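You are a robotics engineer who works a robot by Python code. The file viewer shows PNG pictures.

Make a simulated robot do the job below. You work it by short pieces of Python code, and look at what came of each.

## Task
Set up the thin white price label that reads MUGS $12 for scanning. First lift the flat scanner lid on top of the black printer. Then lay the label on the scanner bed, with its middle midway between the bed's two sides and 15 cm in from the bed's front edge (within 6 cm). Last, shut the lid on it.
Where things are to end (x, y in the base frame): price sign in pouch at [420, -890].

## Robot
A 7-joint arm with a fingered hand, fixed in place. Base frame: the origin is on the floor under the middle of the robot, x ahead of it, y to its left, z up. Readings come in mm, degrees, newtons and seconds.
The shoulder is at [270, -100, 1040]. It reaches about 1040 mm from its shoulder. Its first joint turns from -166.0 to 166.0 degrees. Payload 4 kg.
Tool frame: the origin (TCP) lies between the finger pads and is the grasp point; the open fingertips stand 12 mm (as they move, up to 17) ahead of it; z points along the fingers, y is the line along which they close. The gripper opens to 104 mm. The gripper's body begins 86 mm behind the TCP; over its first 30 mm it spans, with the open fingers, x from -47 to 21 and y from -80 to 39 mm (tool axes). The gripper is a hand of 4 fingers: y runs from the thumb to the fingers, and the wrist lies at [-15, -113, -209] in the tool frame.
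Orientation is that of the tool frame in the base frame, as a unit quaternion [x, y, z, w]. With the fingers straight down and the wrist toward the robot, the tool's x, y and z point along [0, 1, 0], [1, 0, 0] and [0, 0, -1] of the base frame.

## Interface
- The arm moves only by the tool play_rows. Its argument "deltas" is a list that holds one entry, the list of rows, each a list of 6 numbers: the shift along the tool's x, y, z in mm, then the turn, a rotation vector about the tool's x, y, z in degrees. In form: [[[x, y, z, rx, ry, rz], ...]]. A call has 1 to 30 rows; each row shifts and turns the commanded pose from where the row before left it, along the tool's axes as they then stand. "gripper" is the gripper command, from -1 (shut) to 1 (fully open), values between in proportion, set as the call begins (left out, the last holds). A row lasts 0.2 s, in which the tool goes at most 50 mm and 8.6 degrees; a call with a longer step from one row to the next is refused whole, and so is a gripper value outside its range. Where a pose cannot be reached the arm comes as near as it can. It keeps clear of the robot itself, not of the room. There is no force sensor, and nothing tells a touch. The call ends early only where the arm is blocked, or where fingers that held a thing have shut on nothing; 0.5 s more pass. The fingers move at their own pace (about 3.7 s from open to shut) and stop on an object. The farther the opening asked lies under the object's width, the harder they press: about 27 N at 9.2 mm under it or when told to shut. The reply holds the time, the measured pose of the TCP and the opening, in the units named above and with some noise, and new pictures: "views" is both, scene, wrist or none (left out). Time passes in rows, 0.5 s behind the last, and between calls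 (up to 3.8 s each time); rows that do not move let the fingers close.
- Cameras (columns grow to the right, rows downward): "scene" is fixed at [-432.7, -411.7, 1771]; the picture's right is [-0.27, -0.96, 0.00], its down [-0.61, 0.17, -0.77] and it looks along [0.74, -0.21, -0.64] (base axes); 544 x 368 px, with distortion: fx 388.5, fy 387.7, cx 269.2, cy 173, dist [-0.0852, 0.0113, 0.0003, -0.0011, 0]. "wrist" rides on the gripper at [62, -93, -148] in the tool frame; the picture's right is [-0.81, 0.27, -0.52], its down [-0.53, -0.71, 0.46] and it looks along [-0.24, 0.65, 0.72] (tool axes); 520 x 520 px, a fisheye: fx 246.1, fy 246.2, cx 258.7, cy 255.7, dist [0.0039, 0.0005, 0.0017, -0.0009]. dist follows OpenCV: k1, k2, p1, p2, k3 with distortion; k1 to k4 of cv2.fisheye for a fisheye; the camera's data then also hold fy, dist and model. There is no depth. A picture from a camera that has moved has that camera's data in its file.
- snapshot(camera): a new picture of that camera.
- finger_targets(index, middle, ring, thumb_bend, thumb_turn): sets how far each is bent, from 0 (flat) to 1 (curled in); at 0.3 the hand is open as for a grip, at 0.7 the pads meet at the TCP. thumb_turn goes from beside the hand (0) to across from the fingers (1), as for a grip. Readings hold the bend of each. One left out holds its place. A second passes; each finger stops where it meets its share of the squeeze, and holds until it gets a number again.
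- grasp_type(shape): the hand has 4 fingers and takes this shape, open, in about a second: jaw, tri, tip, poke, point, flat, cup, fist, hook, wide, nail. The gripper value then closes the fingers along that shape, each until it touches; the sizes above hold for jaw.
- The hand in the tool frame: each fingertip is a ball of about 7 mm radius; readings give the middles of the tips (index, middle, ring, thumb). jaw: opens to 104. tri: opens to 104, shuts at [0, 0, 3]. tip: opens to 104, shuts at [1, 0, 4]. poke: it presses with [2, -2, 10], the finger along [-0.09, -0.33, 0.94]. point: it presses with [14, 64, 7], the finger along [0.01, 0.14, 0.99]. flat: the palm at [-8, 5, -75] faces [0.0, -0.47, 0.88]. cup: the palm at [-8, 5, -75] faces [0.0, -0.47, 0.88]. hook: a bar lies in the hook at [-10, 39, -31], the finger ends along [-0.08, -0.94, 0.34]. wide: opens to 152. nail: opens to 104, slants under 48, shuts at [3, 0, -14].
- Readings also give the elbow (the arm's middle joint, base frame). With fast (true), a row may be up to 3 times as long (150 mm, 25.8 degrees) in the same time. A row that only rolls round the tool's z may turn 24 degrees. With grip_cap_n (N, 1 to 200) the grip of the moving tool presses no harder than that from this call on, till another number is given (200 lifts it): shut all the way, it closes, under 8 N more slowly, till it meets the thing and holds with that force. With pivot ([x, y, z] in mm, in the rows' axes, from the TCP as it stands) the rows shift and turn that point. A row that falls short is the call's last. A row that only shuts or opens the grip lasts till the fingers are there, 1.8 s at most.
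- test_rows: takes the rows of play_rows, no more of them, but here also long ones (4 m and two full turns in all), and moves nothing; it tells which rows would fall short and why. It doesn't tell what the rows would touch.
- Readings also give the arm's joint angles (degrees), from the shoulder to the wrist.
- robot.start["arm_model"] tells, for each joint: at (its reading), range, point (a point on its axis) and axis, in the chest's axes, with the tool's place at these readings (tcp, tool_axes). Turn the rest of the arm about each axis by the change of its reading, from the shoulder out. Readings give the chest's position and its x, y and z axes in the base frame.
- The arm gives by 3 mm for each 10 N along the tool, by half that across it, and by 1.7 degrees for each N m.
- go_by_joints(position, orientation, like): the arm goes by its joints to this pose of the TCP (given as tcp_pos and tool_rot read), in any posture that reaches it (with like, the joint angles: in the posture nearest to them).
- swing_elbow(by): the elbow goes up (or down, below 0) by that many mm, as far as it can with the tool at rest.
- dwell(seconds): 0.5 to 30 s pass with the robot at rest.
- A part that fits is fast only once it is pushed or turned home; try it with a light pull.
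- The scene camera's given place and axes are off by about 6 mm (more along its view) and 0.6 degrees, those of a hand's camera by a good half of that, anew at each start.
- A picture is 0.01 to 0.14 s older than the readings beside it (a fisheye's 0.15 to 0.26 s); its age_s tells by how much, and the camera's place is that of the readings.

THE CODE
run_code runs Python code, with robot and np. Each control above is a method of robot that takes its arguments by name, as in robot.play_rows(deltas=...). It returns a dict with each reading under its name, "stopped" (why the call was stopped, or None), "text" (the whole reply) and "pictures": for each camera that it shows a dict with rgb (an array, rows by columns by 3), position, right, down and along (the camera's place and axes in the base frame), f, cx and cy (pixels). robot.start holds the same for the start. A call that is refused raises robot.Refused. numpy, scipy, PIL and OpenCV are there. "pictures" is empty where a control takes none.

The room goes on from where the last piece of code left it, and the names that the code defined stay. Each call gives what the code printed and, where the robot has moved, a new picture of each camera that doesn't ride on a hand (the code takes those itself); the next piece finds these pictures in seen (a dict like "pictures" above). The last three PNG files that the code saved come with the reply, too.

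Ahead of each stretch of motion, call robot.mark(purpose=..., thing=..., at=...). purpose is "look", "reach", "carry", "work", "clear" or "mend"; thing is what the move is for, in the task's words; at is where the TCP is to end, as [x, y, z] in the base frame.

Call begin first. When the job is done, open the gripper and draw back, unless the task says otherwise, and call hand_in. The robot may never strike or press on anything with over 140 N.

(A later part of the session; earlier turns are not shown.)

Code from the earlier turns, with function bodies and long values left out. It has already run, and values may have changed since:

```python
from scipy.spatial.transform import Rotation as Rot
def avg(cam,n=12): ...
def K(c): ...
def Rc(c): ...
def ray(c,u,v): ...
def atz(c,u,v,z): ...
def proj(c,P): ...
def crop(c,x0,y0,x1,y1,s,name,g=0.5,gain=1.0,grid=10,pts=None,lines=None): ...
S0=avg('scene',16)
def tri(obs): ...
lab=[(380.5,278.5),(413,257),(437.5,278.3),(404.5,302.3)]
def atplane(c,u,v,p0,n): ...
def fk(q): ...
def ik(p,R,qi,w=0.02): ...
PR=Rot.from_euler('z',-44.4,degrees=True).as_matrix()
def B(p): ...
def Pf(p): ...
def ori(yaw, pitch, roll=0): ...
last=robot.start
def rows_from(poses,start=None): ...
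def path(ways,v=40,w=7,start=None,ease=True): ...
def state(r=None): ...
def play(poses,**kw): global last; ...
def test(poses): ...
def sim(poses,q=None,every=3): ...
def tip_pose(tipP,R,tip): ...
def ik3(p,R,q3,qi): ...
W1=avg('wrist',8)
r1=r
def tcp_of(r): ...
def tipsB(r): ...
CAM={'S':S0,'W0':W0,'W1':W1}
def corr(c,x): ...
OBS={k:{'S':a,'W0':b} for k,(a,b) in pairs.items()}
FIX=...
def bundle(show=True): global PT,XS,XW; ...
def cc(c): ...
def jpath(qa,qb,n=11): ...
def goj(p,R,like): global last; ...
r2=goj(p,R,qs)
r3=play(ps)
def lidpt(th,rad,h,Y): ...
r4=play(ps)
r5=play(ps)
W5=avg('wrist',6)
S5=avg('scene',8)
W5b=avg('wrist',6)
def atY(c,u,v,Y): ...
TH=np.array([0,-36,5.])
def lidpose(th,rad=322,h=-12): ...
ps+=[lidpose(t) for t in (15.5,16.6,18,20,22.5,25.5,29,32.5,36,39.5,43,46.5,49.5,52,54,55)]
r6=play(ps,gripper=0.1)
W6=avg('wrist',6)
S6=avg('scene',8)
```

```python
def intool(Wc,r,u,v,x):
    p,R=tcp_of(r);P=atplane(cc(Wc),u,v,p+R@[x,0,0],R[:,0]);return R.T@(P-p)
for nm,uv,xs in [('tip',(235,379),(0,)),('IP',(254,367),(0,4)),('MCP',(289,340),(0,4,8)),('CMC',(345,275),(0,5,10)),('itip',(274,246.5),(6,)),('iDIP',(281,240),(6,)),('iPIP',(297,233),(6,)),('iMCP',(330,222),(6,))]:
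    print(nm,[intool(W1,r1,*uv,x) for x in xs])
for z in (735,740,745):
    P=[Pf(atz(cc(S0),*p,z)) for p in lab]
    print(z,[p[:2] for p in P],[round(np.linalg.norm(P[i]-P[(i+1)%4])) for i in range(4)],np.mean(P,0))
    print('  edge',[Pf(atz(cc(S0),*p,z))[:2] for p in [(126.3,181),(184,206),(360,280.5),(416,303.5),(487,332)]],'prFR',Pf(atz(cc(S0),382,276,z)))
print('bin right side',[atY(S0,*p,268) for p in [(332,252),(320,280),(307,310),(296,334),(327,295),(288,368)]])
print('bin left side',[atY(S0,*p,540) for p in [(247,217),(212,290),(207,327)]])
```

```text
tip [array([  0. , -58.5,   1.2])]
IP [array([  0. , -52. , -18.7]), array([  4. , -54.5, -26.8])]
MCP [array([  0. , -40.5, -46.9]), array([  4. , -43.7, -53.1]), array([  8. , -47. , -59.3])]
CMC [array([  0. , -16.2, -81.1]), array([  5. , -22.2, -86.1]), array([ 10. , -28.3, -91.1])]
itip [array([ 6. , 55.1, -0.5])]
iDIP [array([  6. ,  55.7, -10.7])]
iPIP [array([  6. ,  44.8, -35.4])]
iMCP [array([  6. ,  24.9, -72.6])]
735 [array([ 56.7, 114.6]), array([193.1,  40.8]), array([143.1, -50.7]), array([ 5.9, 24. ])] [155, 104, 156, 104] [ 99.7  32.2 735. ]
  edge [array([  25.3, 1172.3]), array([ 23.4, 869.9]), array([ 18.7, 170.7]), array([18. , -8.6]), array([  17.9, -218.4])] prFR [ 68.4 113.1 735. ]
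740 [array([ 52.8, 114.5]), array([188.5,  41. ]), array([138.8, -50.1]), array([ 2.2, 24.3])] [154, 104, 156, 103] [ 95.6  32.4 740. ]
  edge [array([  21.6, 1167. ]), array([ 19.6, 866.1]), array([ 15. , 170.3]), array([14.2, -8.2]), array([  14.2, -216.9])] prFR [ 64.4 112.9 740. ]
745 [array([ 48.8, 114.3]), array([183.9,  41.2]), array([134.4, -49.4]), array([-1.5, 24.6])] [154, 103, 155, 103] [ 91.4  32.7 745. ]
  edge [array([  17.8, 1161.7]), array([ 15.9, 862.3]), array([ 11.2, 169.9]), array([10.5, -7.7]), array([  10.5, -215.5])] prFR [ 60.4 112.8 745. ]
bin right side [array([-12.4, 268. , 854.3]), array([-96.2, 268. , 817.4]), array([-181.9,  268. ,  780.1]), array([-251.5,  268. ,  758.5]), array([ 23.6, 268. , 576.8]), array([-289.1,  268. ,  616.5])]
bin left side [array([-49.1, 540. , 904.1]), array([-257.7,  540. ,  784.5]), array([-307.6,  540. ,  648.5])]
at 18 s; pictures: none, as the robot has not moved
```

```python
def dbox(p,lo,hi):
    d=np.maximum(np.array(lo)-p,p-np.array(hi));return np.linalg.norm(np.maximum(d,0),axis=-1)+np.minimum(d.max(-1),0)
LID=50.
def obst(P):
    o={'printer':dbox(P,[44,112,740],[418,572,1070]),'shelf':dbox(P,[12,-600,715],[455,1170,744]),'wall':455-P[:,0],'tray':dbox(P,[10,205,770],[60,485,810])}
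    b=dbox(P,[-315,255,0],[-15,552,903]);s=((P[:,2]-903)-(P[:,0]+50)*0.53)/np.hypot(1,.53)
    side=np.maximum(np.maximum(255-P[:,1],P[:,1]-552),0)
    o['bin']=np.maximum(b,np.where(s>0,np.hypot(s,side),b))
    t=np.radians(LID);dx=P[:,0]-413;dz=P[:,2]-1075
    o['lid']=dbox(np.c_[-dx*np.cos(t)+dz*np.sin(t),P[:,1],dx*np.sin(t)+dz*np.cos(t)],[0,117,-2],[354,566,23])
    return o
def seg(a,b,r,n=5): return [(np.array(a)+(np.array(b)-np.array(a))*t,r) for t in np.linspace(0,1,n)]
def handsph(yf=33,yt=-33):
    S=seg([5,-20,-85],[3,(yt-75)/3,-48],15,3)+seg([3,(yt-75)/3,-48],[0,yt,3],8)
    for x,dz in ((6,0),(-11,0),(-28,-4)): S+=seg([x*1.3,24,-72],[x*1.1,30+yf*.27,-34+dz],10,3)+seg([x*1.1,30+yf*.27,-34+dz],[x,yf,4+dz],8,4)
    for x in (5,-28): S+=seg([x,15,-80],[x,-35,-130],19,4)
    S+=seg([-15,-55,-135],[-15,-113,-209],48,3)+[(np.array([62,-93,-148.]),28)]
    return S
def clear(poses,q=None,yf=33,yt=-33,every=2,q3=None):
    q=np.array(q if q is not None else last['joint angles'],float);H=handsph(yf,yt)
    for i,(p,R) in enumerate(poses):
        q,e=ik(p,R,q) if q3 is None else ik3(p,R,q3,q)
        if i%every and i!=len(poses)-1: continue
        pts=fk(q)[2];out=''
        for nm,S in (('hand',[(p+R@c,r) for c,r in H]),('arm',seg(pts[4],pts[5],55,8)+[(pts[5],65),(pts[3],85)]+seg(pts[1],pts[3],70))):
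            P=Pf([s[0] for s in S]);rr=np.array([s[1] for s in S]);o={k:(v-rr).min() for k,v in obst(P).items()}
            ks=sorted(o,key=o.get)[:2];out+=' %s:'%nm+','.join('%s %.0f'%(k,o[k]) for k in ks)
        print(i,'e%.1f'%e,q.round(),Pf(p).round(),out)
    return q
ways=[(B([120,430,1335]),ori(-10,17,15)),(B([5,260,1150]),ori(-15,20,95)),(B([-45,110,930]),ori(-24,24,160)),(B([-40,70,790]),ori(-28,25,180))]
ps=path(ways,v=45,w=8)
print(len(ps));qq=clear(ps);test(ps[:30])
```

```text
27
0 e0.0 [  81.   21.   -0.   92.  146.   50. -144.] [ 203.  455. 1366.]  hand:lid -10,printer 211 arm:lid 150,printer 194
2 e0.0 [  83.   14.   -1.  105.  153.   53. -142.] [ 131.  436. 1342.]  hand:lid 40,printer 212 arm:printer 200,lid 221
4 e0.0 [  85.   13.   -2.  111.  162.   52. -137.] [  93.  408. 1310.]  hand:lid 72,printer 196 arm:printer 197,lid 256
6 e0.1 [ 31.  28. -73. 115. 164.  55. -99.] [  65.  377. 1278.]  hand:lid 110,printer 176 arm:printer 195,lid 277
8 e0.0 [ 32.  31. -74. 116. 164.  48. -84.] [  44.  344. 1244.]  hand:printer 148,lid 150 arm:printer 193,bin 278
10 e0.0 [ 39.  30. -68. 115. 162.  38. -74.] [  27.  310. 1207.]  hand:printer 118,lid 191 arm:printer 189,bin 272
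12 e0.0 [ 48.  28. -58. 112. 157.  29. -61.] [  12.  275. 1169.]  hand:printer 81,lid 230 arm:printer 186,bin 265
14 e0.0 [ 61.  28. -45. 108. 150.  19. -47.] [  -3.  241. 1127.]  hand:printer 62,bin 187 arm:printer 179,bin 255
16 e0.0 [ 80.  28. -24. 104. 142.   9. -33.] [ -19.  206. 1084.]  hand:printer 45,bin 147 arm:printer 171,bin 242
18 e0.0 [104.  32.   4.  97. 143.  -3. -32.] [ -32.  170. 1036.]  hand:printer 50,bin 118 arm:printer 163,bin 225
20 e0.0 [117.  40.  19.  89. 151. -14. -35.] [-42. 136. 983.]  hand:printer 59,bin 102 arm:printer 153,bin 199
22 e0.0 [121.  50.  25.  79. 158. -24. -35.] [-45. 106. 921.]  hand:printer 63,bin 90 arm:printer 142,bin 165
24 e0.0 [122.  62.  27.  69. 163. -28. -33.] [-43.  82. 839.]  hand:printer 71,shelf 77 arm:bin 116,printer 138
26 e0.0 [122.  69.  29.  62. 164. -31. -31.] [-40.  70. 790.]  hand:shelf 46,printer 76 arm:bin 94,printer 137
every row is in reach
fingertips at the last pose, as now bent (base frame): [[60.0, -915.0, 756.0], [76.0, -910.0, 755.0], [90.0, -901.0, 757.0], [76.0, -945.0, 830.0]]
at 18 s; pictures: scene
```

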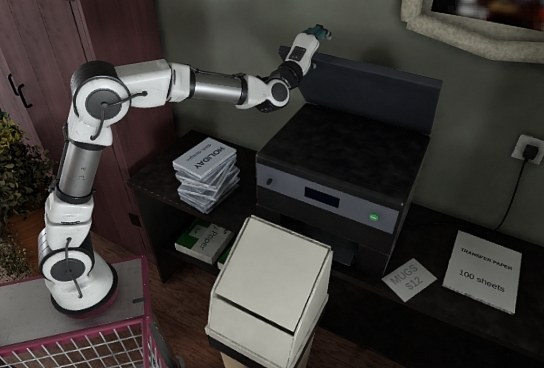

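```python
qn=np.array(last['joint angles'])
pe,Re=B([-45,75,800]),ori(-28,25,180)
qe,e=ik3(pe,Re,0,np.array([105,65,0,65,40,35,110.]));print(qe,e)
def Rj(t): return fk(qn+(qe-qn)*t)[1]
for t in np.linspace(0,1,6): print(Pf(fk(qn+(qe-qn)*t)[0]))
pos=[[150,440,1345],[85,375,1275],[30,300,1190],[-20,225,1100],[-45,160,1010],[-48,110,910]]
ts=[.04,.2,.37,.54,.71,.87]
ways=[(B(p),Rj(t)) for p,t in zip(pos,ts)]+[(pe,Re)]
ps=path(ways,v=45,w=8.2)
print(len(ps));qq=clear(ps);test(ps[:30])
```

```text
[108.8  63.5  -0.   64.9  31.3  32.4 119.8] 3.0920857429320823e-13
[ 208.9  458.8 1370.1]
[ 214.   415.7 1263.4]
[ 193.5  347.1 1155.9]
[ 149.5  257.2 1041.4]
[ 71.5 159.7 918.8]
[-45.  75. 800.]
29
0 e0.0 [  81.   21.   -0.   91.  142.   50. -141.] [ 203.  456. 1366.]  hand:lid -9,printer 216 arm:lid 152,printer 198
2 e0.0 [  87.   17.   -1.   97.  133.   53. -127.] [ 142.  436. 1340.]  hand:lid 26,printer 225 arm:lid 215,printer 216
4 e0.0 [  92.   18.   -2.   98.  123.   54. -105.] [ 108.  404. 1306.]  hand:lid 50,printer 200 arm:printer 225,lid 252
6 e0.0 [ 97.  22.  -3.  95. 112.  56. -85.] [  82.  371. 1271.]  hand:lid 88,printer 170 arm:printer 228,lid 280
8 e0.0 [100.  24.  -4.  94. 105.  57. -67.] [  56.  337. 1233.]  hand:lid 133,printer 140 arm:printer 232,lid 307
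10 e0.0 [102.  29.  -6.  91.  97.  58. -48.] [  33.  304. 1194.]  hand:printer 96,lid 181 arm:printer 234,bin 306
12 e0.0 [103.  32.  -9.  90.  92.  58. -32.] [   8.  270. 1155.]  hand:printer 54,bin 217 arm:printer 239,bin 294
14 e0.0 [104.  36. -12.  87.  86.  58. -15.] [ -14.  237. 1115.]  hand:printer 43,bin 172 arm:printer 244,bin 283
16 e0.0 [104.  39. -15.  85.  82.  57.   1.] [ -29.  206. 1076.]  hand:printer 51,bin 138 arm:printer 243,bin 269
18 e0.0 [103.  43. -18.  82.  79.  56.  18.] [ -41.  178. 1037.]  hand:printer 69,bin 115 arm:printer 239,bin 255
20 e0.0 [101.  47. -21.  79.  76.  54.  36.] [-46. 152. 996.]  hand:printer 76,bin 102 arm:printer 226,bin 234
22 e0.0 [ 98.  51. -25.  77.  74.  51.  53.] [-48. 128. 951.]  hand:printer 73,bin 104 arm:bin 205,printer 206
24 e0.0 [ 96.  57. -28.  73.  72.  50.  72.] [-48. 106. 899.]  hand:printer 70,bin 98 arm:bin 171,printer 184
26 e0.0 [ 93.  63. -32.  69.  72.  47.  91.] [-46.  85. 837.]  hand:printer 74,shelf 78 arm:bin 124,printer 158
28 e0.0 [ 92.  68. -34.  65.  71.  46. 102.] [-45.  75. 800.]  hand:shelf 54,bin 78 arm:bin 100,printer 142
every row is in reach
fingertips at the last pose, as now bent (base frame): [[59.0, -908.0, 767.0], [75.0, -903.0, 766.0], [90.0, -895.0, 768.0], [75.0, -938.0, 841.0]]
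at 18 s; pictures: scene
```

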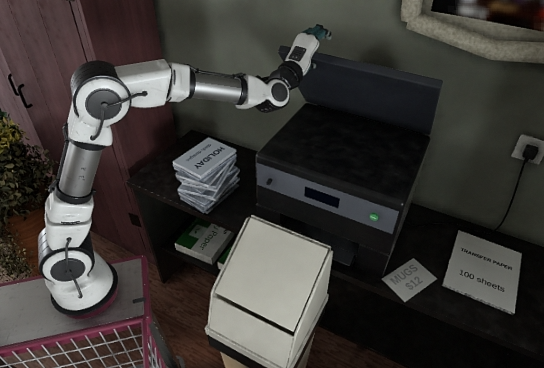

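```python
robot.mark(purpose='reach',thing='price label',at=B([30,42,722]).round().tolist())
r7=play(ps,gripper=0.0)
W7=avg('wrist',8);S7=avg('scene',8)
crop(W7,0,0,520,520,2,'a.png',g=0.5,gain=1.3,grid=20,pts=proj(cc(W7),np.array([atz(cc(S0),*p,743) for p in lab])))
crop(S7,290,200,480,368,6,'b.png',g=0.55,gain=1.2,pts=proj(cc(S7),tipsB(r7)))
```

```text
t 24.7 stopped None tcpP [-44.1  75.6 799.4] errP [ 0.9  0.6 -0.6] rot err [-0.1 -0.  -0.1]
 w 50.8 bend [0.5, 0.5, 0.5, 0.51, 1.0] q [92.8, 67.1, -32.5, 65.8, 69.7, 45.3, 102.1] elbowP [-221.1  484.5 1172.9]
 tips [[5.8, 33.5, 4.4], [-10.7, 32.9, 4.3], [-26.5, 33.5, -0.1], [-0.1, -34.1, 2.4]] 
 tipsP [array([-55.9,  75.3, 767.2]), array([-48. ,  89.8, 767.8]), array([-44.4, 105.7, 769.1]), array([-29.3,  67.9, 829.3])]
at 25 s; pictures: scene, a.png, b.png
```

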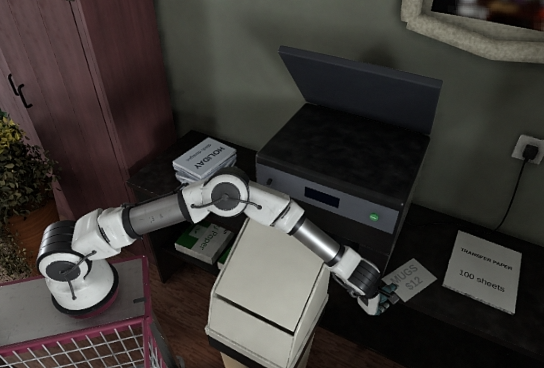

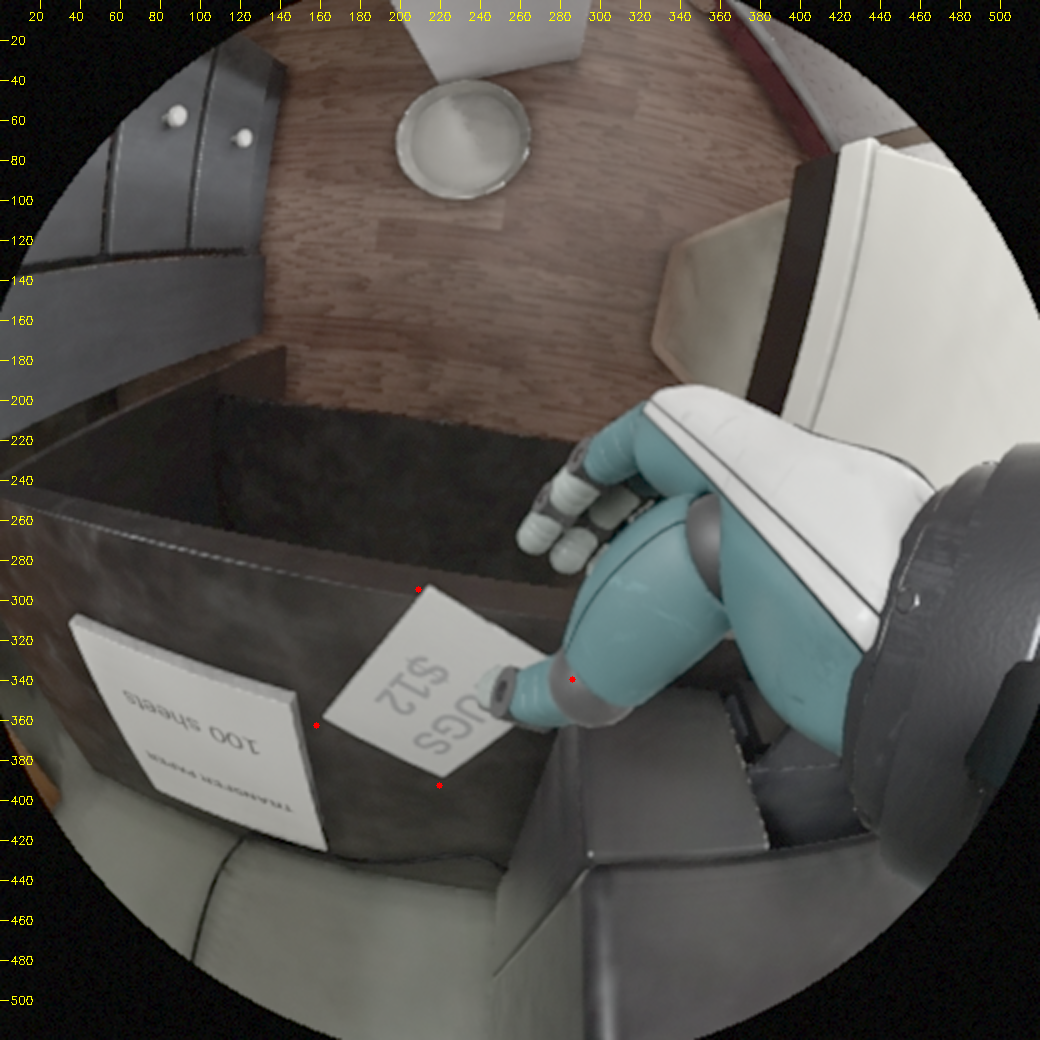

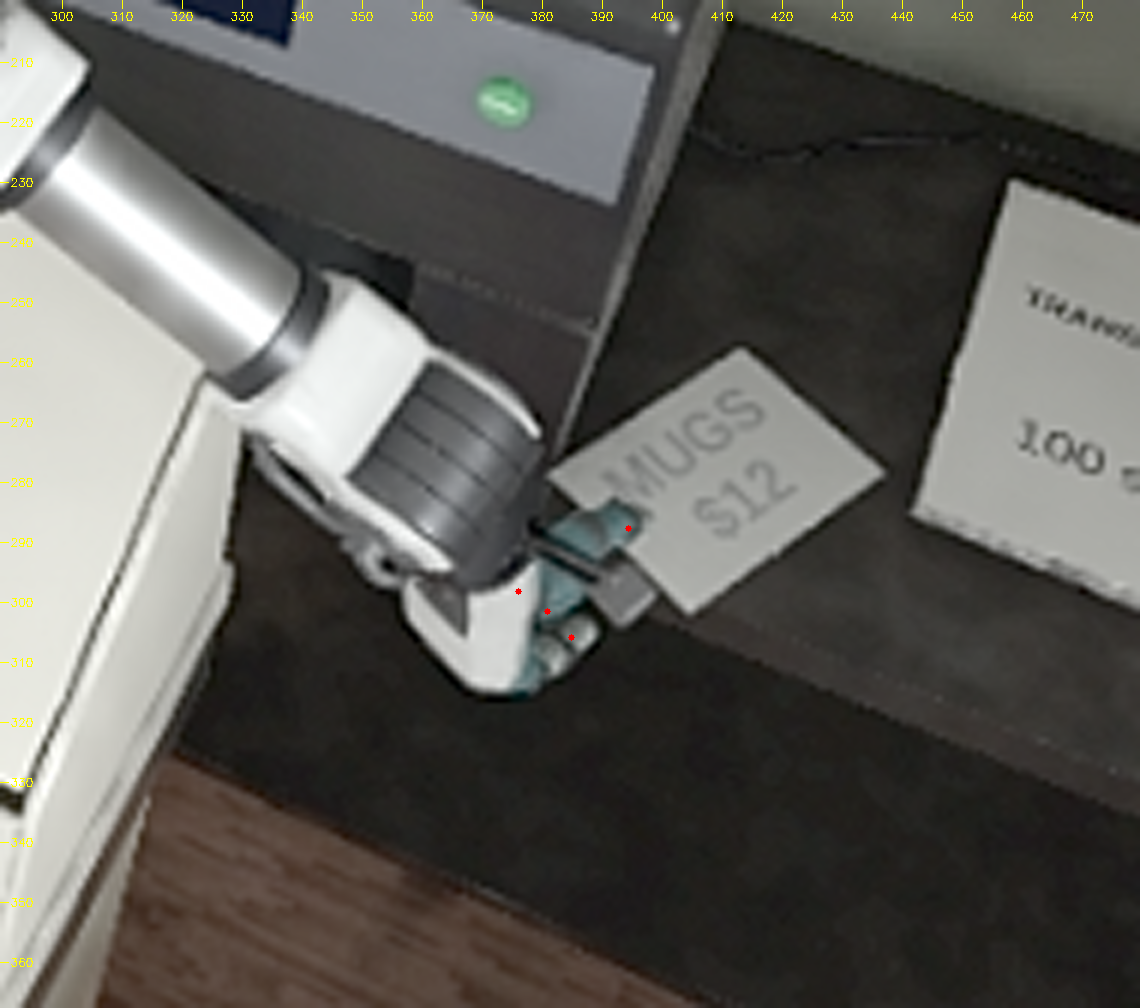

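```python
crop(W7,135,265,305,400,8,'a.png',g=0.5,gain=1.6)
crop(W7,20,290,180,440,7,'b.png',g=0.6,gain=1.4)
```

```text
at 25 s; pictures: a.png, b.png
```

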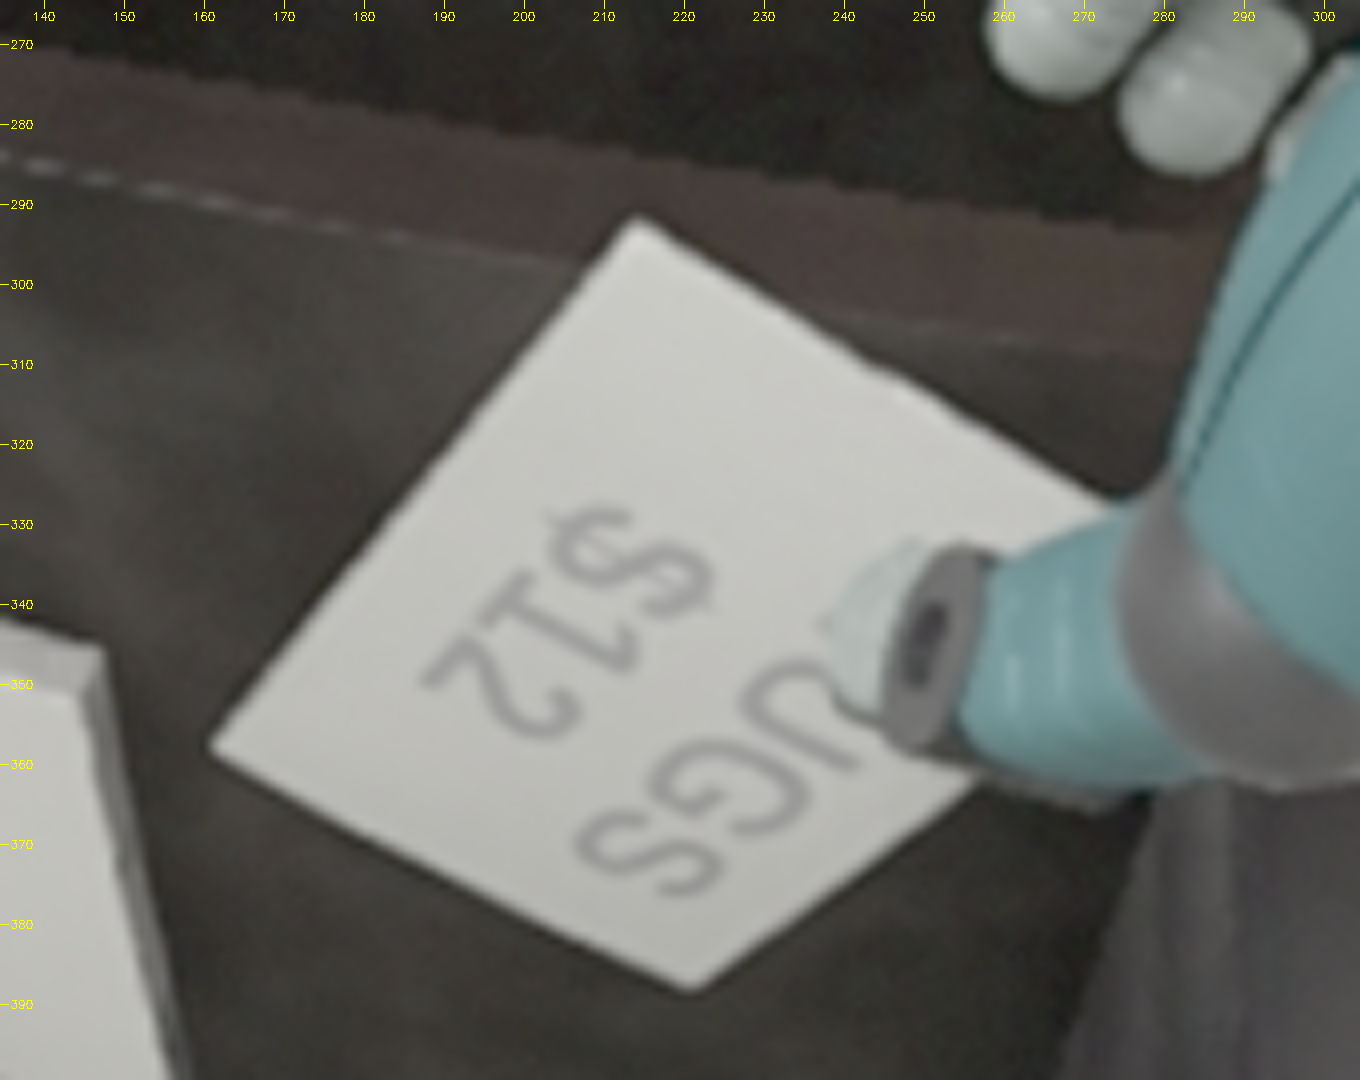

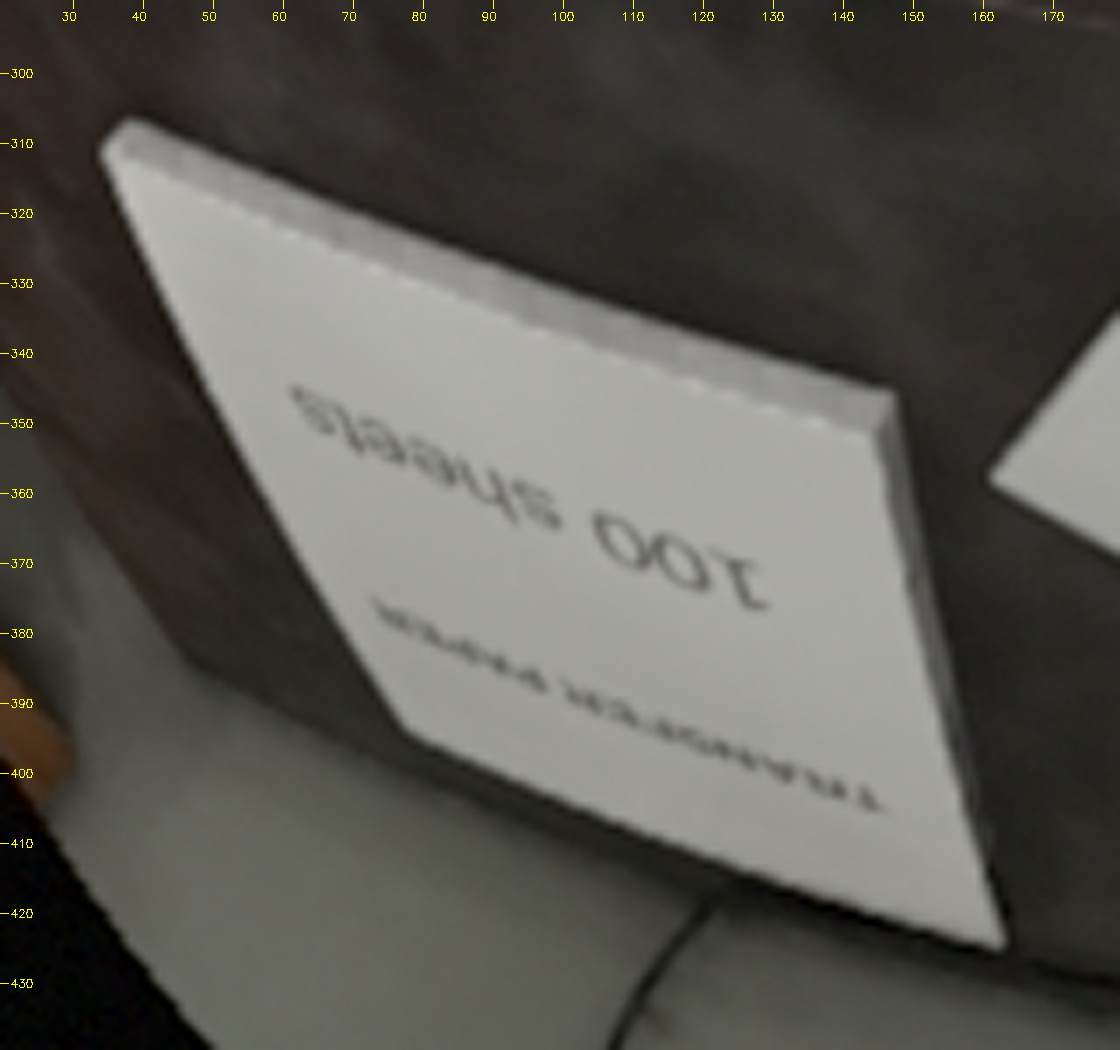

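```python
CAM['W7']=W7;CAM['W6']=W6;CAM['W5']=W5
OBS['labB']={'S':(413,256.8),'W7':(221,389)}
OBS['labC']={'S':(437.7,278.3),'W7':(160.4,358)}
OBS['labD']={'S':(404.5,302.4),'W7':(214,291)}
OBS['papFL']['W7']=(144.3,351.3);OBS['papFR']['W7']=(33.7,311)
OBS['papBL']={'S':(458,229),'W7':(163,425.3)};OBS['papBR']={'S':(522,252),'W7':(77.5,394.5)}
OBS['l6a']={'S':(279.6,45.2),'W6':(128.5,224.5)};OBS['l6b']={'S':(277.8,51.7),'W6':(110,242)}
OBS['l6c']={'S':(306,101.3),'W6':(49.5,422)};OBS['l5a']={'S':(259.3,115.7),'W5':(162.8,196)}
t7=tipsB(r7);t6=tipsB(r6);t5=tipsB(r5)
FIX+=[('S',t7[0],(386.5,604.7),1.),('S',t6[3],(313.5,65.5),1.),('S',t5[3],(288.5,155.3),1.)]
bundle()
c=cc(W7)
zs=np.mean([PT[k][2] for k in ('labB','labC','labD')]);print('zs',zs)
E=[Pf(atz(c,*p,zs)) for p in [(140,285),(184,294.2),(205,297.6),(250,305.3),(270,308)]];print(E)
print('board bottom',[Pf(atplane(c,*p,B([E[2][0],0,0]),PR[:,0])) for p in [(185,279),(250,289.5)]])
```

```text
XS [0.88, -0.13, 0.24, -0.08, -0.33, -0.31] XW [-2.71, 1.4, 2.85, -0.09, 0.22, 0.01] cost 328.71256519983376
shelfFL [  23.2 1176.5  735.7] [('S', 1.0), ('W0', 1.6)]
shelfBL [ 460.1 1167.2  741. ] [('S', 0.0), ('W0', 0.0)]
cd1 [229.9 882.1 928.2] [('S', 0.1), ('W0', 0.2), ('W1', 0.2)]
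cd2 [213.3 743.2 925.2] [('S', 0.7), ('W0', 0.4), ('W1', 0.6)]
cd3 [ 22.3 768.  922.9] [('S', 0.5), ('W0', 0.7)]
cd4 [ 43.9 907.7 925.2] [('S', 0.1), ('W0', 0.1)]
lidBLtop [ 410.1  560.  1097.3] [('S', 0.3), ('W0', 0.7), ('W1', 1.6)]
lidBRtop [ 406.3  116.1 1097. ] [('S', 0.3), ('W1', 0.7)]
lidFRtop [  55.6  118.8 1095.4] [('S', 0.1), ('W1', 1.5), ('W2', 0.7)]
lidFLtop [  60.4  565.4 1096.9] [('S', 0.3), ('W1', 0.4), ('W2', 0.6)]
lidFLbot [  61.5  565.8 1073.1] [('S', 0.4), ('W1', 0.3), ('W2', 0.5)]
lidFRbot [  55.8  118.7 1073.1] [('S', 0.1), ('W1', 0.6), ('W2', 0.6)]
panTL [  53.7  563.4 1040. ] [('S', 0.3), ('W1', 0.3), ('W2', 0.3)]
panBL [ 51.7 563.8 950.5] [('S', 0.3), ('W1', 0.3), ('W2', 0.3)]
panTR [  46.9  123.1 1040.4] [('S', 0.2), ('W1', 1.1), ('W2', 0.6)]
dTL [  48.   397.6 1015.1] [('S', 0.1), ('W1', 0.1)]
dTR [  47.9  288.9 1013.8] [('S', 0.1), ('W1', 0.8), ('W2', 0.5)]
dBR [ 47.9 289.2 975.8] [('S', 0.2), ('W1', 1.0), ('W2', 0.4)]
dBL [ 48.1 397.4 976.8] [('S', 0.1), ('W1', 0.1)]
btn [ 40.9 183.  993.9] [('S', 0.1), ('W1', 0.4), ('W2', 0.3)]
slotTL [ 55.3 480.6 854.9] [('S', 0.3), ('W1', 0.2), ('W2', 0.2)]
panBR [ 47.7 122.2 948.4] [('S', 0.0), ('W2', 0.0)]
binL [-32.3 538.3 900.2] [('S', 0.1), ('W2', 0.0)]
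binR [-35.2 271.5 900. ] [('S', 0.3), ('W2', 0.3)]
flapL [-39.  534.7 894.8] [('S', 0.1), ('W2', 0.1)]
flapR [-45.3 274.5 897.5] [('S', 0.6), ('W2', 0.4)]
papFL [111.6 -63.8 749.2] [('S', 0.2), ('W2', 1.2), ('W1', 2.3), ('W7', 0.2)]
papFR [ 102.4 -282.3  750.2] [('S', 0.8), ('W2', 0.3), ('W1', 1.0), ('W7', 0.6)]
labB [183.5  42.8 739.9] [('S', 0.2), ('W7', 0.1)]
labC [139.1 -49.5 733.6] [('S', 0.3), ('W7', 0.2)]
labD [ 19.1  24.3 710.4] [('S', 0.2), ('W7', 0.1)]
papBL [378.3 -77.7 747.2] [('S', 0.3), ('W7', 0.3)]
papBR [ 367.1 -296.6  748.6] [('S', 0.6), ('W7', 0.8)]
l6a [ 203.2  564.1 1356.7] [('S', 0.5), ('W6', 0.2)]
l6b [ 193.9  565.8 1340.7] [('S', 0.2), ('W6', 0.1)]
l6c [ 418.9  562.5 1069.9] [('S', 0.5), ('W6', 0.4)]
l5a [  78.4  564.  1190.8] [('S', 0.2), ('W5', 0.1)]
zs 727.9508288701168
[array([ 15.5, -63.4, 728. ]), array([ 17.4,  -7.6, 728. ]), array([ 17.4,  17.2, 728. ]), array([ 19.1,  68.4, 728. ]), array([ 19.4,  91.1, 728. ])]
board bottom [array([ 17.4, -15.4, 697.5]), array([ 17.4,  66.4, 699.7])]
at 25 s; pictures: none, as the robot has not moved
```

```python
FIX[-3]=('S',t7[0],(386.5,304.7),1.)
OBS.pop('labD')
bundle(False)
c=cc(W7)
for k in ('labB','labC','papFL','papFR','papBL','papBR'): print(k,Pf(PT[k]))
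x=Pf(PT['papFL'])[0];print('paper foot',Pf(atplane(c,147.5,345.3,B([x,0,0]),PR[:,0])),Pf(atplane(c,38,306,B([Pf(PT['papFR'])[0],0,0]),PR[:,0])))
for zs in (734,738,742):
    L=[Pf(atz(c,*p,zs)) for p in [(221,389),(160.4,358),(214,291),(272,326.5)]]
    print(zs,L,np.linalg.norm(L[0]-L[1]),np.linalg.norm(L[1]-L[2]),'ctr',(L[0]+L[2])/2)
    print('   scene',[Pf(atz(cc(S0),*p,zs)) for p in lab[1:]+lab[:1]])
    E=[Pf(atz(c,*p,zs)) for p in [(140,285),(184,294.2),(205,297.6),(250,305.3),(270,308)]];print('  ',E)
    print('   board bottom',[Pf(atplane(c,*p,B([E[2][0],0,0]),PR[:,0])) for p in [(185,279),(250,289.5)]])
```

```text
XS [0.64, -0.1, -0.14, -0.07, -0.33, -0.33] XW [-2.85, 1.53, 2.57, -0.11, 0.19, -0.0] cost 29.448580078022786
labB [181.6  42.8 741.2]
labC [137.9 -49.2 734.5]
papFL [111.  -63.7 749.5]
papFR [ 102.2 -282.3  750.1]
papBL [376.9 -77.6 747.7]
papBR [ 366.6 -296.6  748.5]
paper foot [111.  -63.5 737.9] [ 102.2 -284.7  735.1]
734 [array([193.3,  42.3, 734. ]), array([139. , -49.2, 734. ]), array([  2.,  28., 734.]), array([ 42.,  97., 734.])] 106.42863945495351 157.29612787627423 ctr [ 97.7  35.2 734. ]
   scene [array([187.2,  41.8, 734. ]), array([136.9, -49.3, 734. ]), array([  0.8,  25.8, 734. ]), array([ 51.9, 116.1, 734. ])]
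   [array([ 10.9, -60. , 734. ]), array([ 12.7,  -5.7, 734. ]), array([ 12.7,  18.3, 734. ]), array([ 14.5,  68.2, 734. ]), array([ 14.8,  90.3, 734. ])]
   board bottom [array([ 12.7, -13.3, 704.3]), array([ 12.7,  66.2, 706.5])]
738 [array([186.7,  42.7, 738. ]), array([133.5, -47.1, 738. ]), array([ -0.9,  28.7, 738. ]), array([ 38.3,  96.4, 738. ])] 104.41190829858321 154.31550157597513 ctr [ 92.9  35.7 738. ]
   scene [array([183.6,  42. , 738. ]), array([133.5, -48.8, 738. ]), array([ -2.1,  26. , 738. ]), array([ 48.8, 115.9, 738. ])]
   [array([  7.8, -57.7, 738. ]), array([  9.6,  -4.4, 738. ]), array([  9.6,  19.2, 738. ]), array([ 11.3,  68.1, 738. ]), array([ 11.6,  89.7, 738. ])]
   board bottom [array([  9.6, -11.9, 708.9]), array([  9.6,  66.2, 711. ])]
742 [array([180.1,  43.1, 742. ]), array([128., -45., 742.]), array([ -3.9,  29.3, 742. ]), array([ 34.6,  95.7, 742. ])] 102.39517714221299 151.33487527567618 ctr [ 88.1  36.2 742. ]
   scene [array([179.9,  42.1, 742. ]), array([130. , -48.3, 742. ]), array([ -5.1,  26.2, 742. ]), array([ 45.7, 115.8, 742. ])]
   [array([  4.7, -55.4, 742. ]), array([  6.4,  -3.1, 742. ]), array([  6.5,  20. , 742. ]), array([  8.1,  68. , 742. ]), array([  8.4,  89.2, 742. ])]
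   board bottom [array([  6.5, -10.4, 713.5]), array([  6.5,  66.1, 715.5])]
at 25 s; pictures: none, as the robot has not moved
```

```python
_ob=obst
def obst(P):
    o=_ob(P);o['shelf']=dbox(P,[9,-600,710],[455,1170,739]);return o
Rd=ori(-28,24,180);TH=np.array([0,-41.5,2.4])
ways=[tip_pose([-14,58,772],Rd,TH),tip_pose([18,45,760],Rd,TH),tip_pose([46,33,756],Rd,TH)]
ps=path(ways,v=14,w=5)
print(len(ps));qq=clear(ps,yf=41,yt=-41.5,every=1);test(ps+[tip_pose([48,32,742],Rd,TH)])
```

```text
12
0 e0.0 [ 93.  68. -32.  65.  70.  45. 102.] [-45.  75. 794.]  hand:shelf 51,bin 77 arm:bin 95,printer 142
1 e0.0 [ 93.  69. -32.  64.  71.  44. 102.] [-44.  75. 782.]  hand:shelf 48,bin 75 arm:bin 87,printer 142
2 e0.0 [ 94.  71. -31.  63.  71.  44. 101.] [-42.  73. 766.]  hand:shelf 45,bin 74 arm:bin 77,printer 140
3 e0.0 [ 94.  72. -31.  62.  72.  43. 101.] [-39.  72. 753.]  hand:shelf 42,bin 72 arm:bin 69,printer 138
4 e0.0 [ 94.  74. -30.  60.  72.  43. 101.] [-35.  69. 743.]  hand:shelf 38,bin 70 arm:bin 64,printer 135
5 e0.0 [ 95.  75. -30.  59.  72.  42. 102.] [-31.  67. 735.]  hand:shelf 32,bin 71 arm:bin 61,printer 131
6 e0.0 [ 95.  77. -31.  56.  72.  43. 104.] [-22.  63. 729.]  hand:shelf 22,printer 68 arm:bin 55,printer 122
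7 e0.0 [ 94.  79. -32.  51.  71.  44. 108.] [ -9.  58. 725.]  hand:shelf 15,printer 64 arm:bin 48,printer 108
8 e0.0 [ 95.  81. -33.  46.  69.  45. 112.] [  4.  53. 722.]  hand:shelf 12,printer 64 arm:bin 42,printer 96
9 e0.0 [ 95.  84. -34.  41.  68.  46. 116.] [ 16.  48. 720.]  hand:shelf 10,printer 61 arm:bin 38,printer 84
10 e0.0 [ 95.  86. -35.  36.  67.  47. 119.] [ 25.  44. 719.]  hand:shelf 9,printer 54 arm:bin 33,printer 75
11 e0.0 [ 96.  87. -36.  34.  67.  48. 121.] [ 29.  42. 719.]  hand:shelf 7,printer 49 arm:bin 30,printer 71
every row is in reach
fingertips at the last pose, as now bent (base frame): [[90.0, -988.0, 674.0], [107.0, -982.0, 674.0], [121.0, -974.0, 675.0], [104.0, -1011.0, 735.0]]
at 25 s; pictures: scene
```

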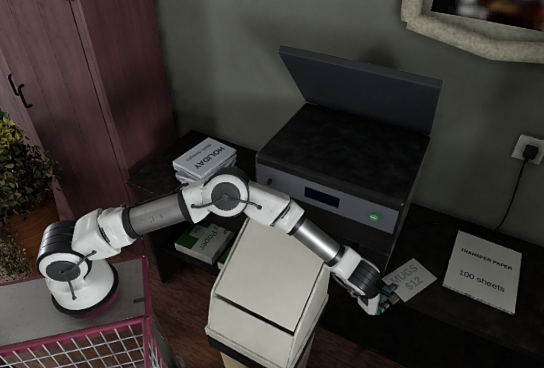

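```python
for yawp in (-28,-18,-10):
    print(yawp)
    seq=[tip_pose([48,32,743],Rd,TH),tip_pose([25,32,743],Rd,TH),tip_pose([3,32,743],Rd,TH),(B([-15,38,725]),ori((yawp-28)/2,15,180)),(B([-16,42,738]),ori(yawp,4,180))]
    clear(seq,q=qq,yf=41,yt=-41.5,every=1)
    clear(seq[-1:],q=qq,yf=41,yt=-41.5,every=1,q3=-5)
```

```text
-28
0 e0.0 [ 96.  89. -36.  30.  66.  48. 122.] [ 31.  41. 706.]  hand:shelf -4,printer 48 arm:bin 20,printer 69
1 e0.0 [ 96.  86. -34.  38.  68.  46. 116.] [  8.  41. 706.]  hand:shelf -4,printer 70 arm:bin 32,printer 92
2 e0.0 [ 97.  83. -33.  44.  70.  45. 111.] [-14.  41. 706.]  hand:shelf -1,printer 82 arm:bin 43,printer 114
3 e0.0 [ 99.  79. -25.  52.  80.  39.  93.] [-15.  38. 725.]  hand:shelf 20,bin 81 arm:bin 50,tray 136
4 e0.0 [103.  77. -17.  60.  99.  37.  68.] [-16.  42. 738.]  hand:shelf 11,bin 62 arm:bin 42,tray 146
0 e0.0 [108.  76.  -5.  60.  90.  31.  67.] [-16.  42. 738.]  hand:shelf 11,bin 62 arm:bin 45,tray 146
-18
0 e0.0 [ 96.  89. -36.  30.  66.  48. 122.] [ 31.  41. 706.]  hand:shelf -4,printer 48 arm:bin 20,printer 69
1 e0.0 [ 96.  86. -34.  38.  68.  46. 116.] [  8.  41. 706.]  hand:shelf -4,printer 70 arm:bin 32,printer 92
2 e0.0 [ 97.  83. -33.  44.  70.  45. 111.] [-14.  41. 706.]  hand:shelf -1,printer 82 arm:bin 43,printer 114
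3 e0.0 [101.  81. -24.  49.  78.  43.  92.] [-15.  38. 725.]  hand:shelf 20,printer 83 arm:bin 59,printer 147
4 e0.0 [106.  80. -16.  52.  88.  45.  71.] [-16.  42. 738.]  hand:shelf 15,printer 73 arm:bin 63,tray 171
0 e0.0 [111.  79.  -5.  52.  78.  40.  72.] [-16.  42. 738.]  hand:shelf 15,printer 73 arm:bin 67,tray 171
-10
0 e0.0 [ 96.  89. -36.  30.  66.  48. 122.] [ 31.  41. 706.]  hand:shelf -4,printer 48 arm:bin 20,printer 69
1 e0.0 [ 96.  86. -34.  38.  68.  46. 116.] [  8.  41. 706.]  hand:shelf -4,printer 70 arm:bin 32,printer 92
2 e0.0 [ 97.  83. -33.  44.  70.  45. 111.] [-14.  41. 706.]  hand:shelf -1,printer 82 arm:bin 43,printer 114
3 e0.0 [102.  82. -25.  45.  76.  46.  91.] [-15.  38. 725.]  hand:shelf 20,printer 83 arm:bin 65,printer 152
4 e0.0 [108.  84. -17.  42.  82.  53.  74.] [-16.  42. 738.]  hand:shelf 18,printer 75 arm:bin 74,shelf 189
0 e0.0 [112.  83.  -5.  42.  69.  48.  76.] [-16.  42. 738.]  hand:shelf 18,printer 75 arm:bin 81,shelf 189
at 25 s; pictures: none, as the robot has not moved
```

```python
Rd=ori(-26,24,180)
ways=[tip_pose([-14,58,772],Rd,TH),tip_pose([18,45,760],Rd,TH),tip_pose([43,35,756],Rd,TH)]
ps=path(ways,v=14,w=5)+[tip_pose([46,34,752],Rd,TH),tip_pose([46,33.5,747],Rd,TH)]
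r8=play(ps,gripper=0.3)
W8=avg('wrist',6);S8=avg('scene',6)
crop(W8,60,200,420,500,3,'a.png',g=0.5,gain=1.3,grid=20,pts=proj(cc(W8),np.array([atz(cc(S0),*p,739) for p in lab])))
crop(S8,290,200,480,368,6,'b.png',g=0.55,gain=1.2,pts=proj(cc(S8),tipsB(r8)))
```

```text
t 27.8 stopped None tcpP [ 29.5  41.6 710. ] errP [ 0.6 -0.2 -0.1] rot err [-0.3  0.  -0. ]
 w 67.4 bend [0.44, 0.44, 0.44, 0.45, 0.99] q [96.4, 86.6, -34.0, 34.4, 66.1, 47.9, 117.8] elbowP [-227.1  453.6 1032.1]
 tips [[6.3, 40.1, 3.6], [-11.4, 41.1, 4.0], [-27.8, 40.8, 0.3], [0.1, -42.8, 2.6]] 
 tipsP [array([ 14.9,  41.7, 672. ]), array([ 22.6,  57.7, 670.9]), array([ 26.9,  73.8, 672.7]), array([ 47.4,  32.8, 747.9])]
at 28 s; pictures: scene, a.png, b.png
```

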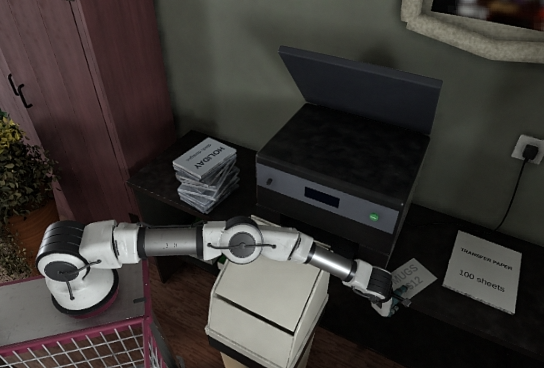

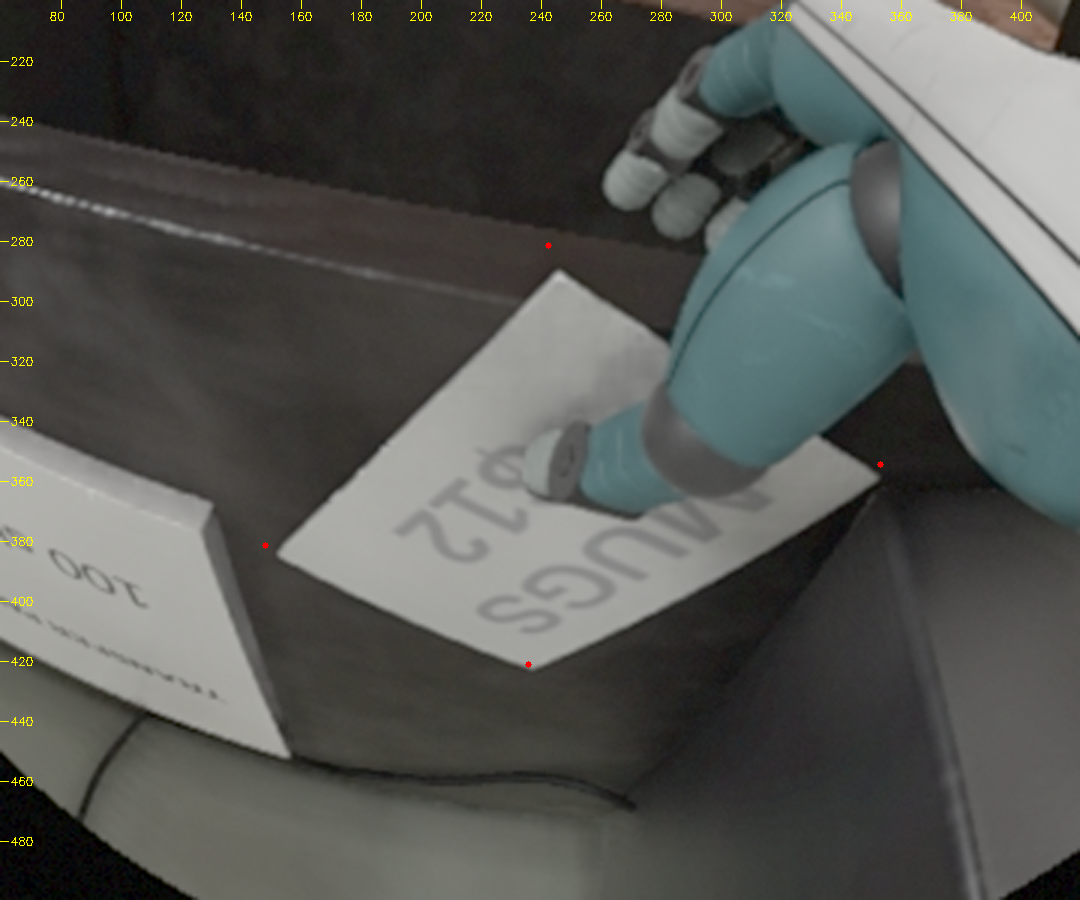

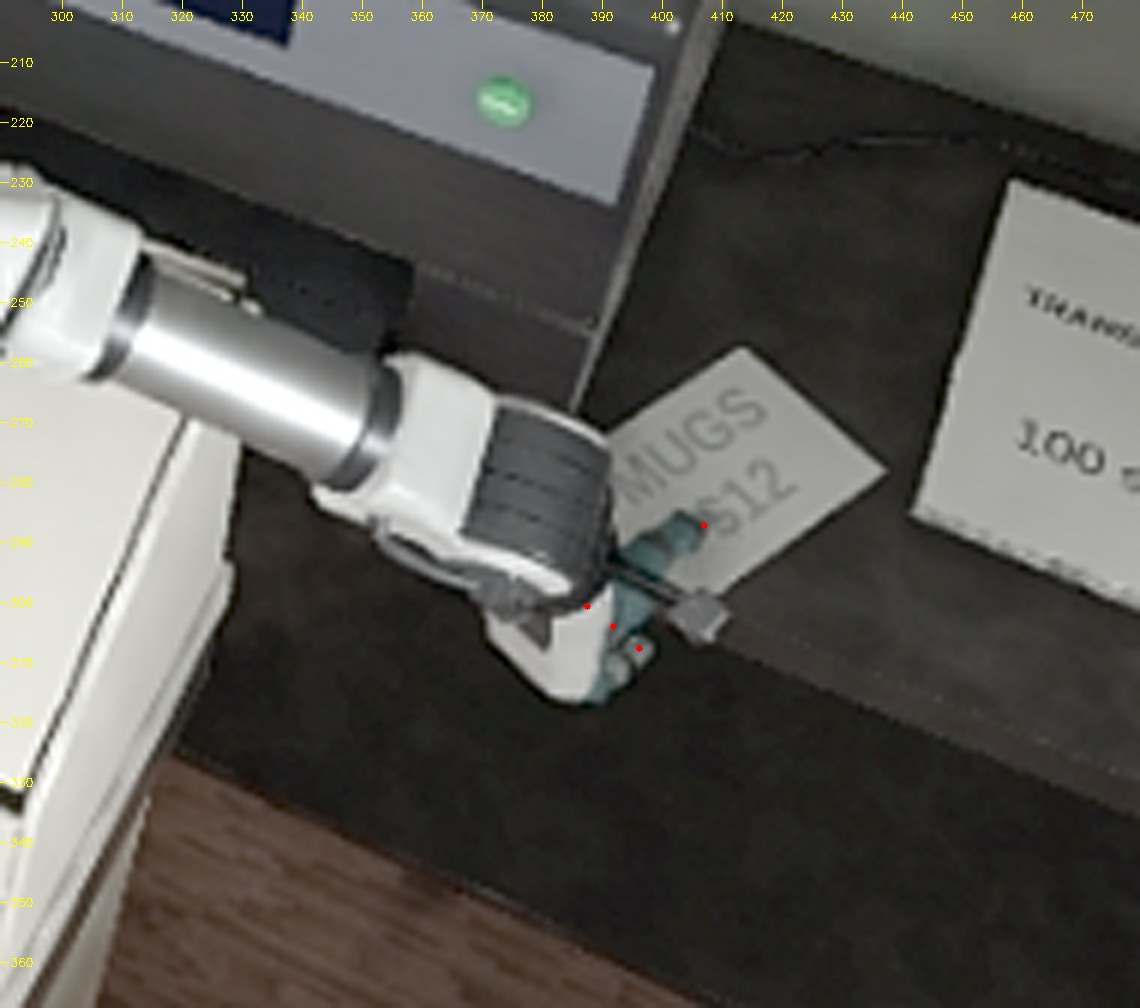

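```python
CAM['W8']=W8
OBS['labD']={'S':(404.5,302.4),'W7':(214,291),'W8':(245.7,289)}
OBS['labC']['W8']=(151.5,384.3);OBS['labB']['W8']=(236.8,423);OBS['labA']={'S':(380.3,278.5),'W8':(353.7,358.7)}
OBS['papFL']['W8']=(126.5,377.3);OBS['papBL']['W8']=(156.5,452)
bundle(False)
for k in ('labA','labB','labC','labD','papFL','papBL'): print(k,Pf(PT[k]),[ (c,round(float(np.linalg.norm(proj(cc(CAM[c]),PT[k])[0]-uv)),1)) for c,uv in OBS[k].items()])
crop(W8,140,270,370,440,6,'a.png',g=0.6,gain=1.5,pts=[OBS[k]['W8'] for k in ('labA','labB','labC','labD')])
zs=np.mean([PT[k][2] for k in ('labA','labB','labC','labD')])
print([Pf(atz(cc(W8),*p,zs)) for p in [(122,276),(180,289.8),(228,299.6),(370,321.5)]])
```

```text
XS [0.87, -0.99, 1.62, -0.07, -0.3, -0.33] XW [-3.5, -0.42, 3.94, 0.13, 0.21, 0.14] cost 41.15823215035217
labA [ 51.  117.3 738.5] [('S', 0.5), ('W8', 0.2)]
labB [183.5  43.  739.7] [('S', 0.2), ('W7', 0.3), ('W8', 0.1)]
labC [134.  -46.3 738.8] [('S', 0.5), ('W7', 1.3), ('W8', 1.0)]
labD [  2.7  27.8 735.2] [('S', 0.6), ('W7', 1.9), ('W8', 0.7)]
papFL [108.7 -61.2 752.6] [('S', 0.2), ('W2', 1.6), ('W1', 2.2), ('W7', 1.7), ('W8', 0.8)]
papBL [375.7 -75.7 749.3] [('S', 0.2), ('W7', 1.0), ('W8', 0.4)]
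[array([  9.8, -51.9, 738.1]), array([ 10.6, -11.3, 738.1]), array([ 11. ,  18.6, 738.1]), array([ 12.9, 112.8, 738.1])]
at 28 s; pictures: a.png
```

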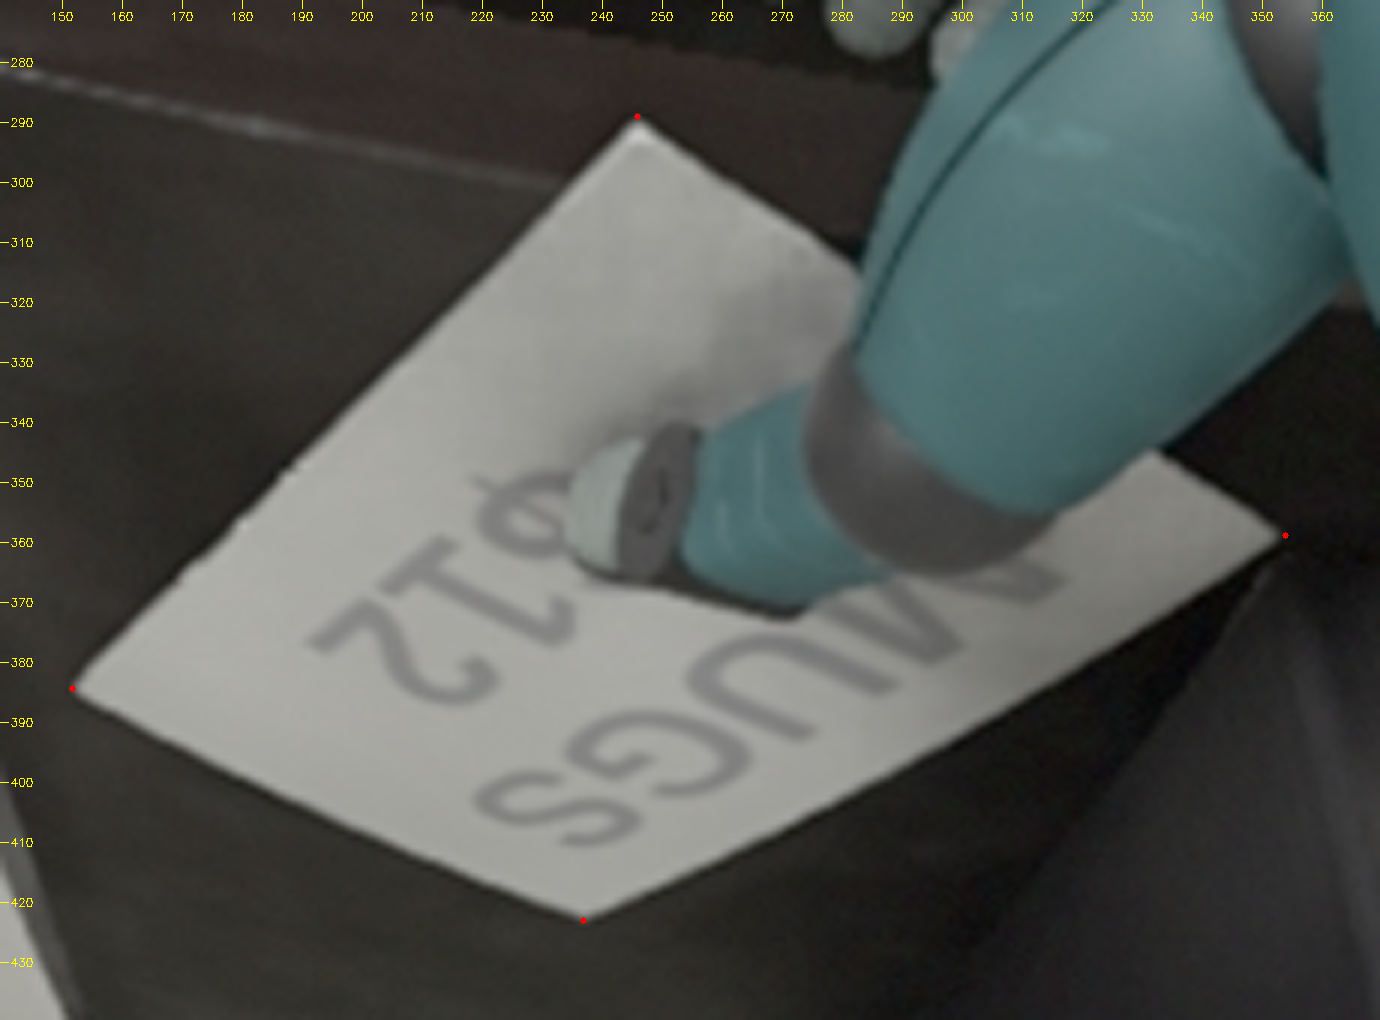

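```python
r9=play([tip_pose([46,33.5,743.5],Rd,TH),tip_pose([46,33.5,740.5],Rd,TH)])
```

```text
t 28.7 stopped None tcpP [ 28.2  42.1 705.3] errP [-0.6  0.2  1.7] rot err [ 0.1  0.2 -0.1]
 w 71.5 bend [0.44, 0.44, 0.44, 0.41, 0.99] q [96.7, 87.5, -33.8, 33.4, 66.2, 47.6, 117.8] elbowP [-229.2  452.3 1025.8]
 tips [[6.3, 40.1, 3.6], [-11.4, 41.1, 4.0], [-27.8, 40.8, 0.3], [0.2, -47.6, 3.0]] 
 tipsP [array([ 13.8,  42. , 667.2]), array([ 21.6,  57.9, 666.1]), array([ 25.9,  74.1, 667.8]), array([ 47.9,  32.3, 747.6])]
at 29 s; pictures: scene
```

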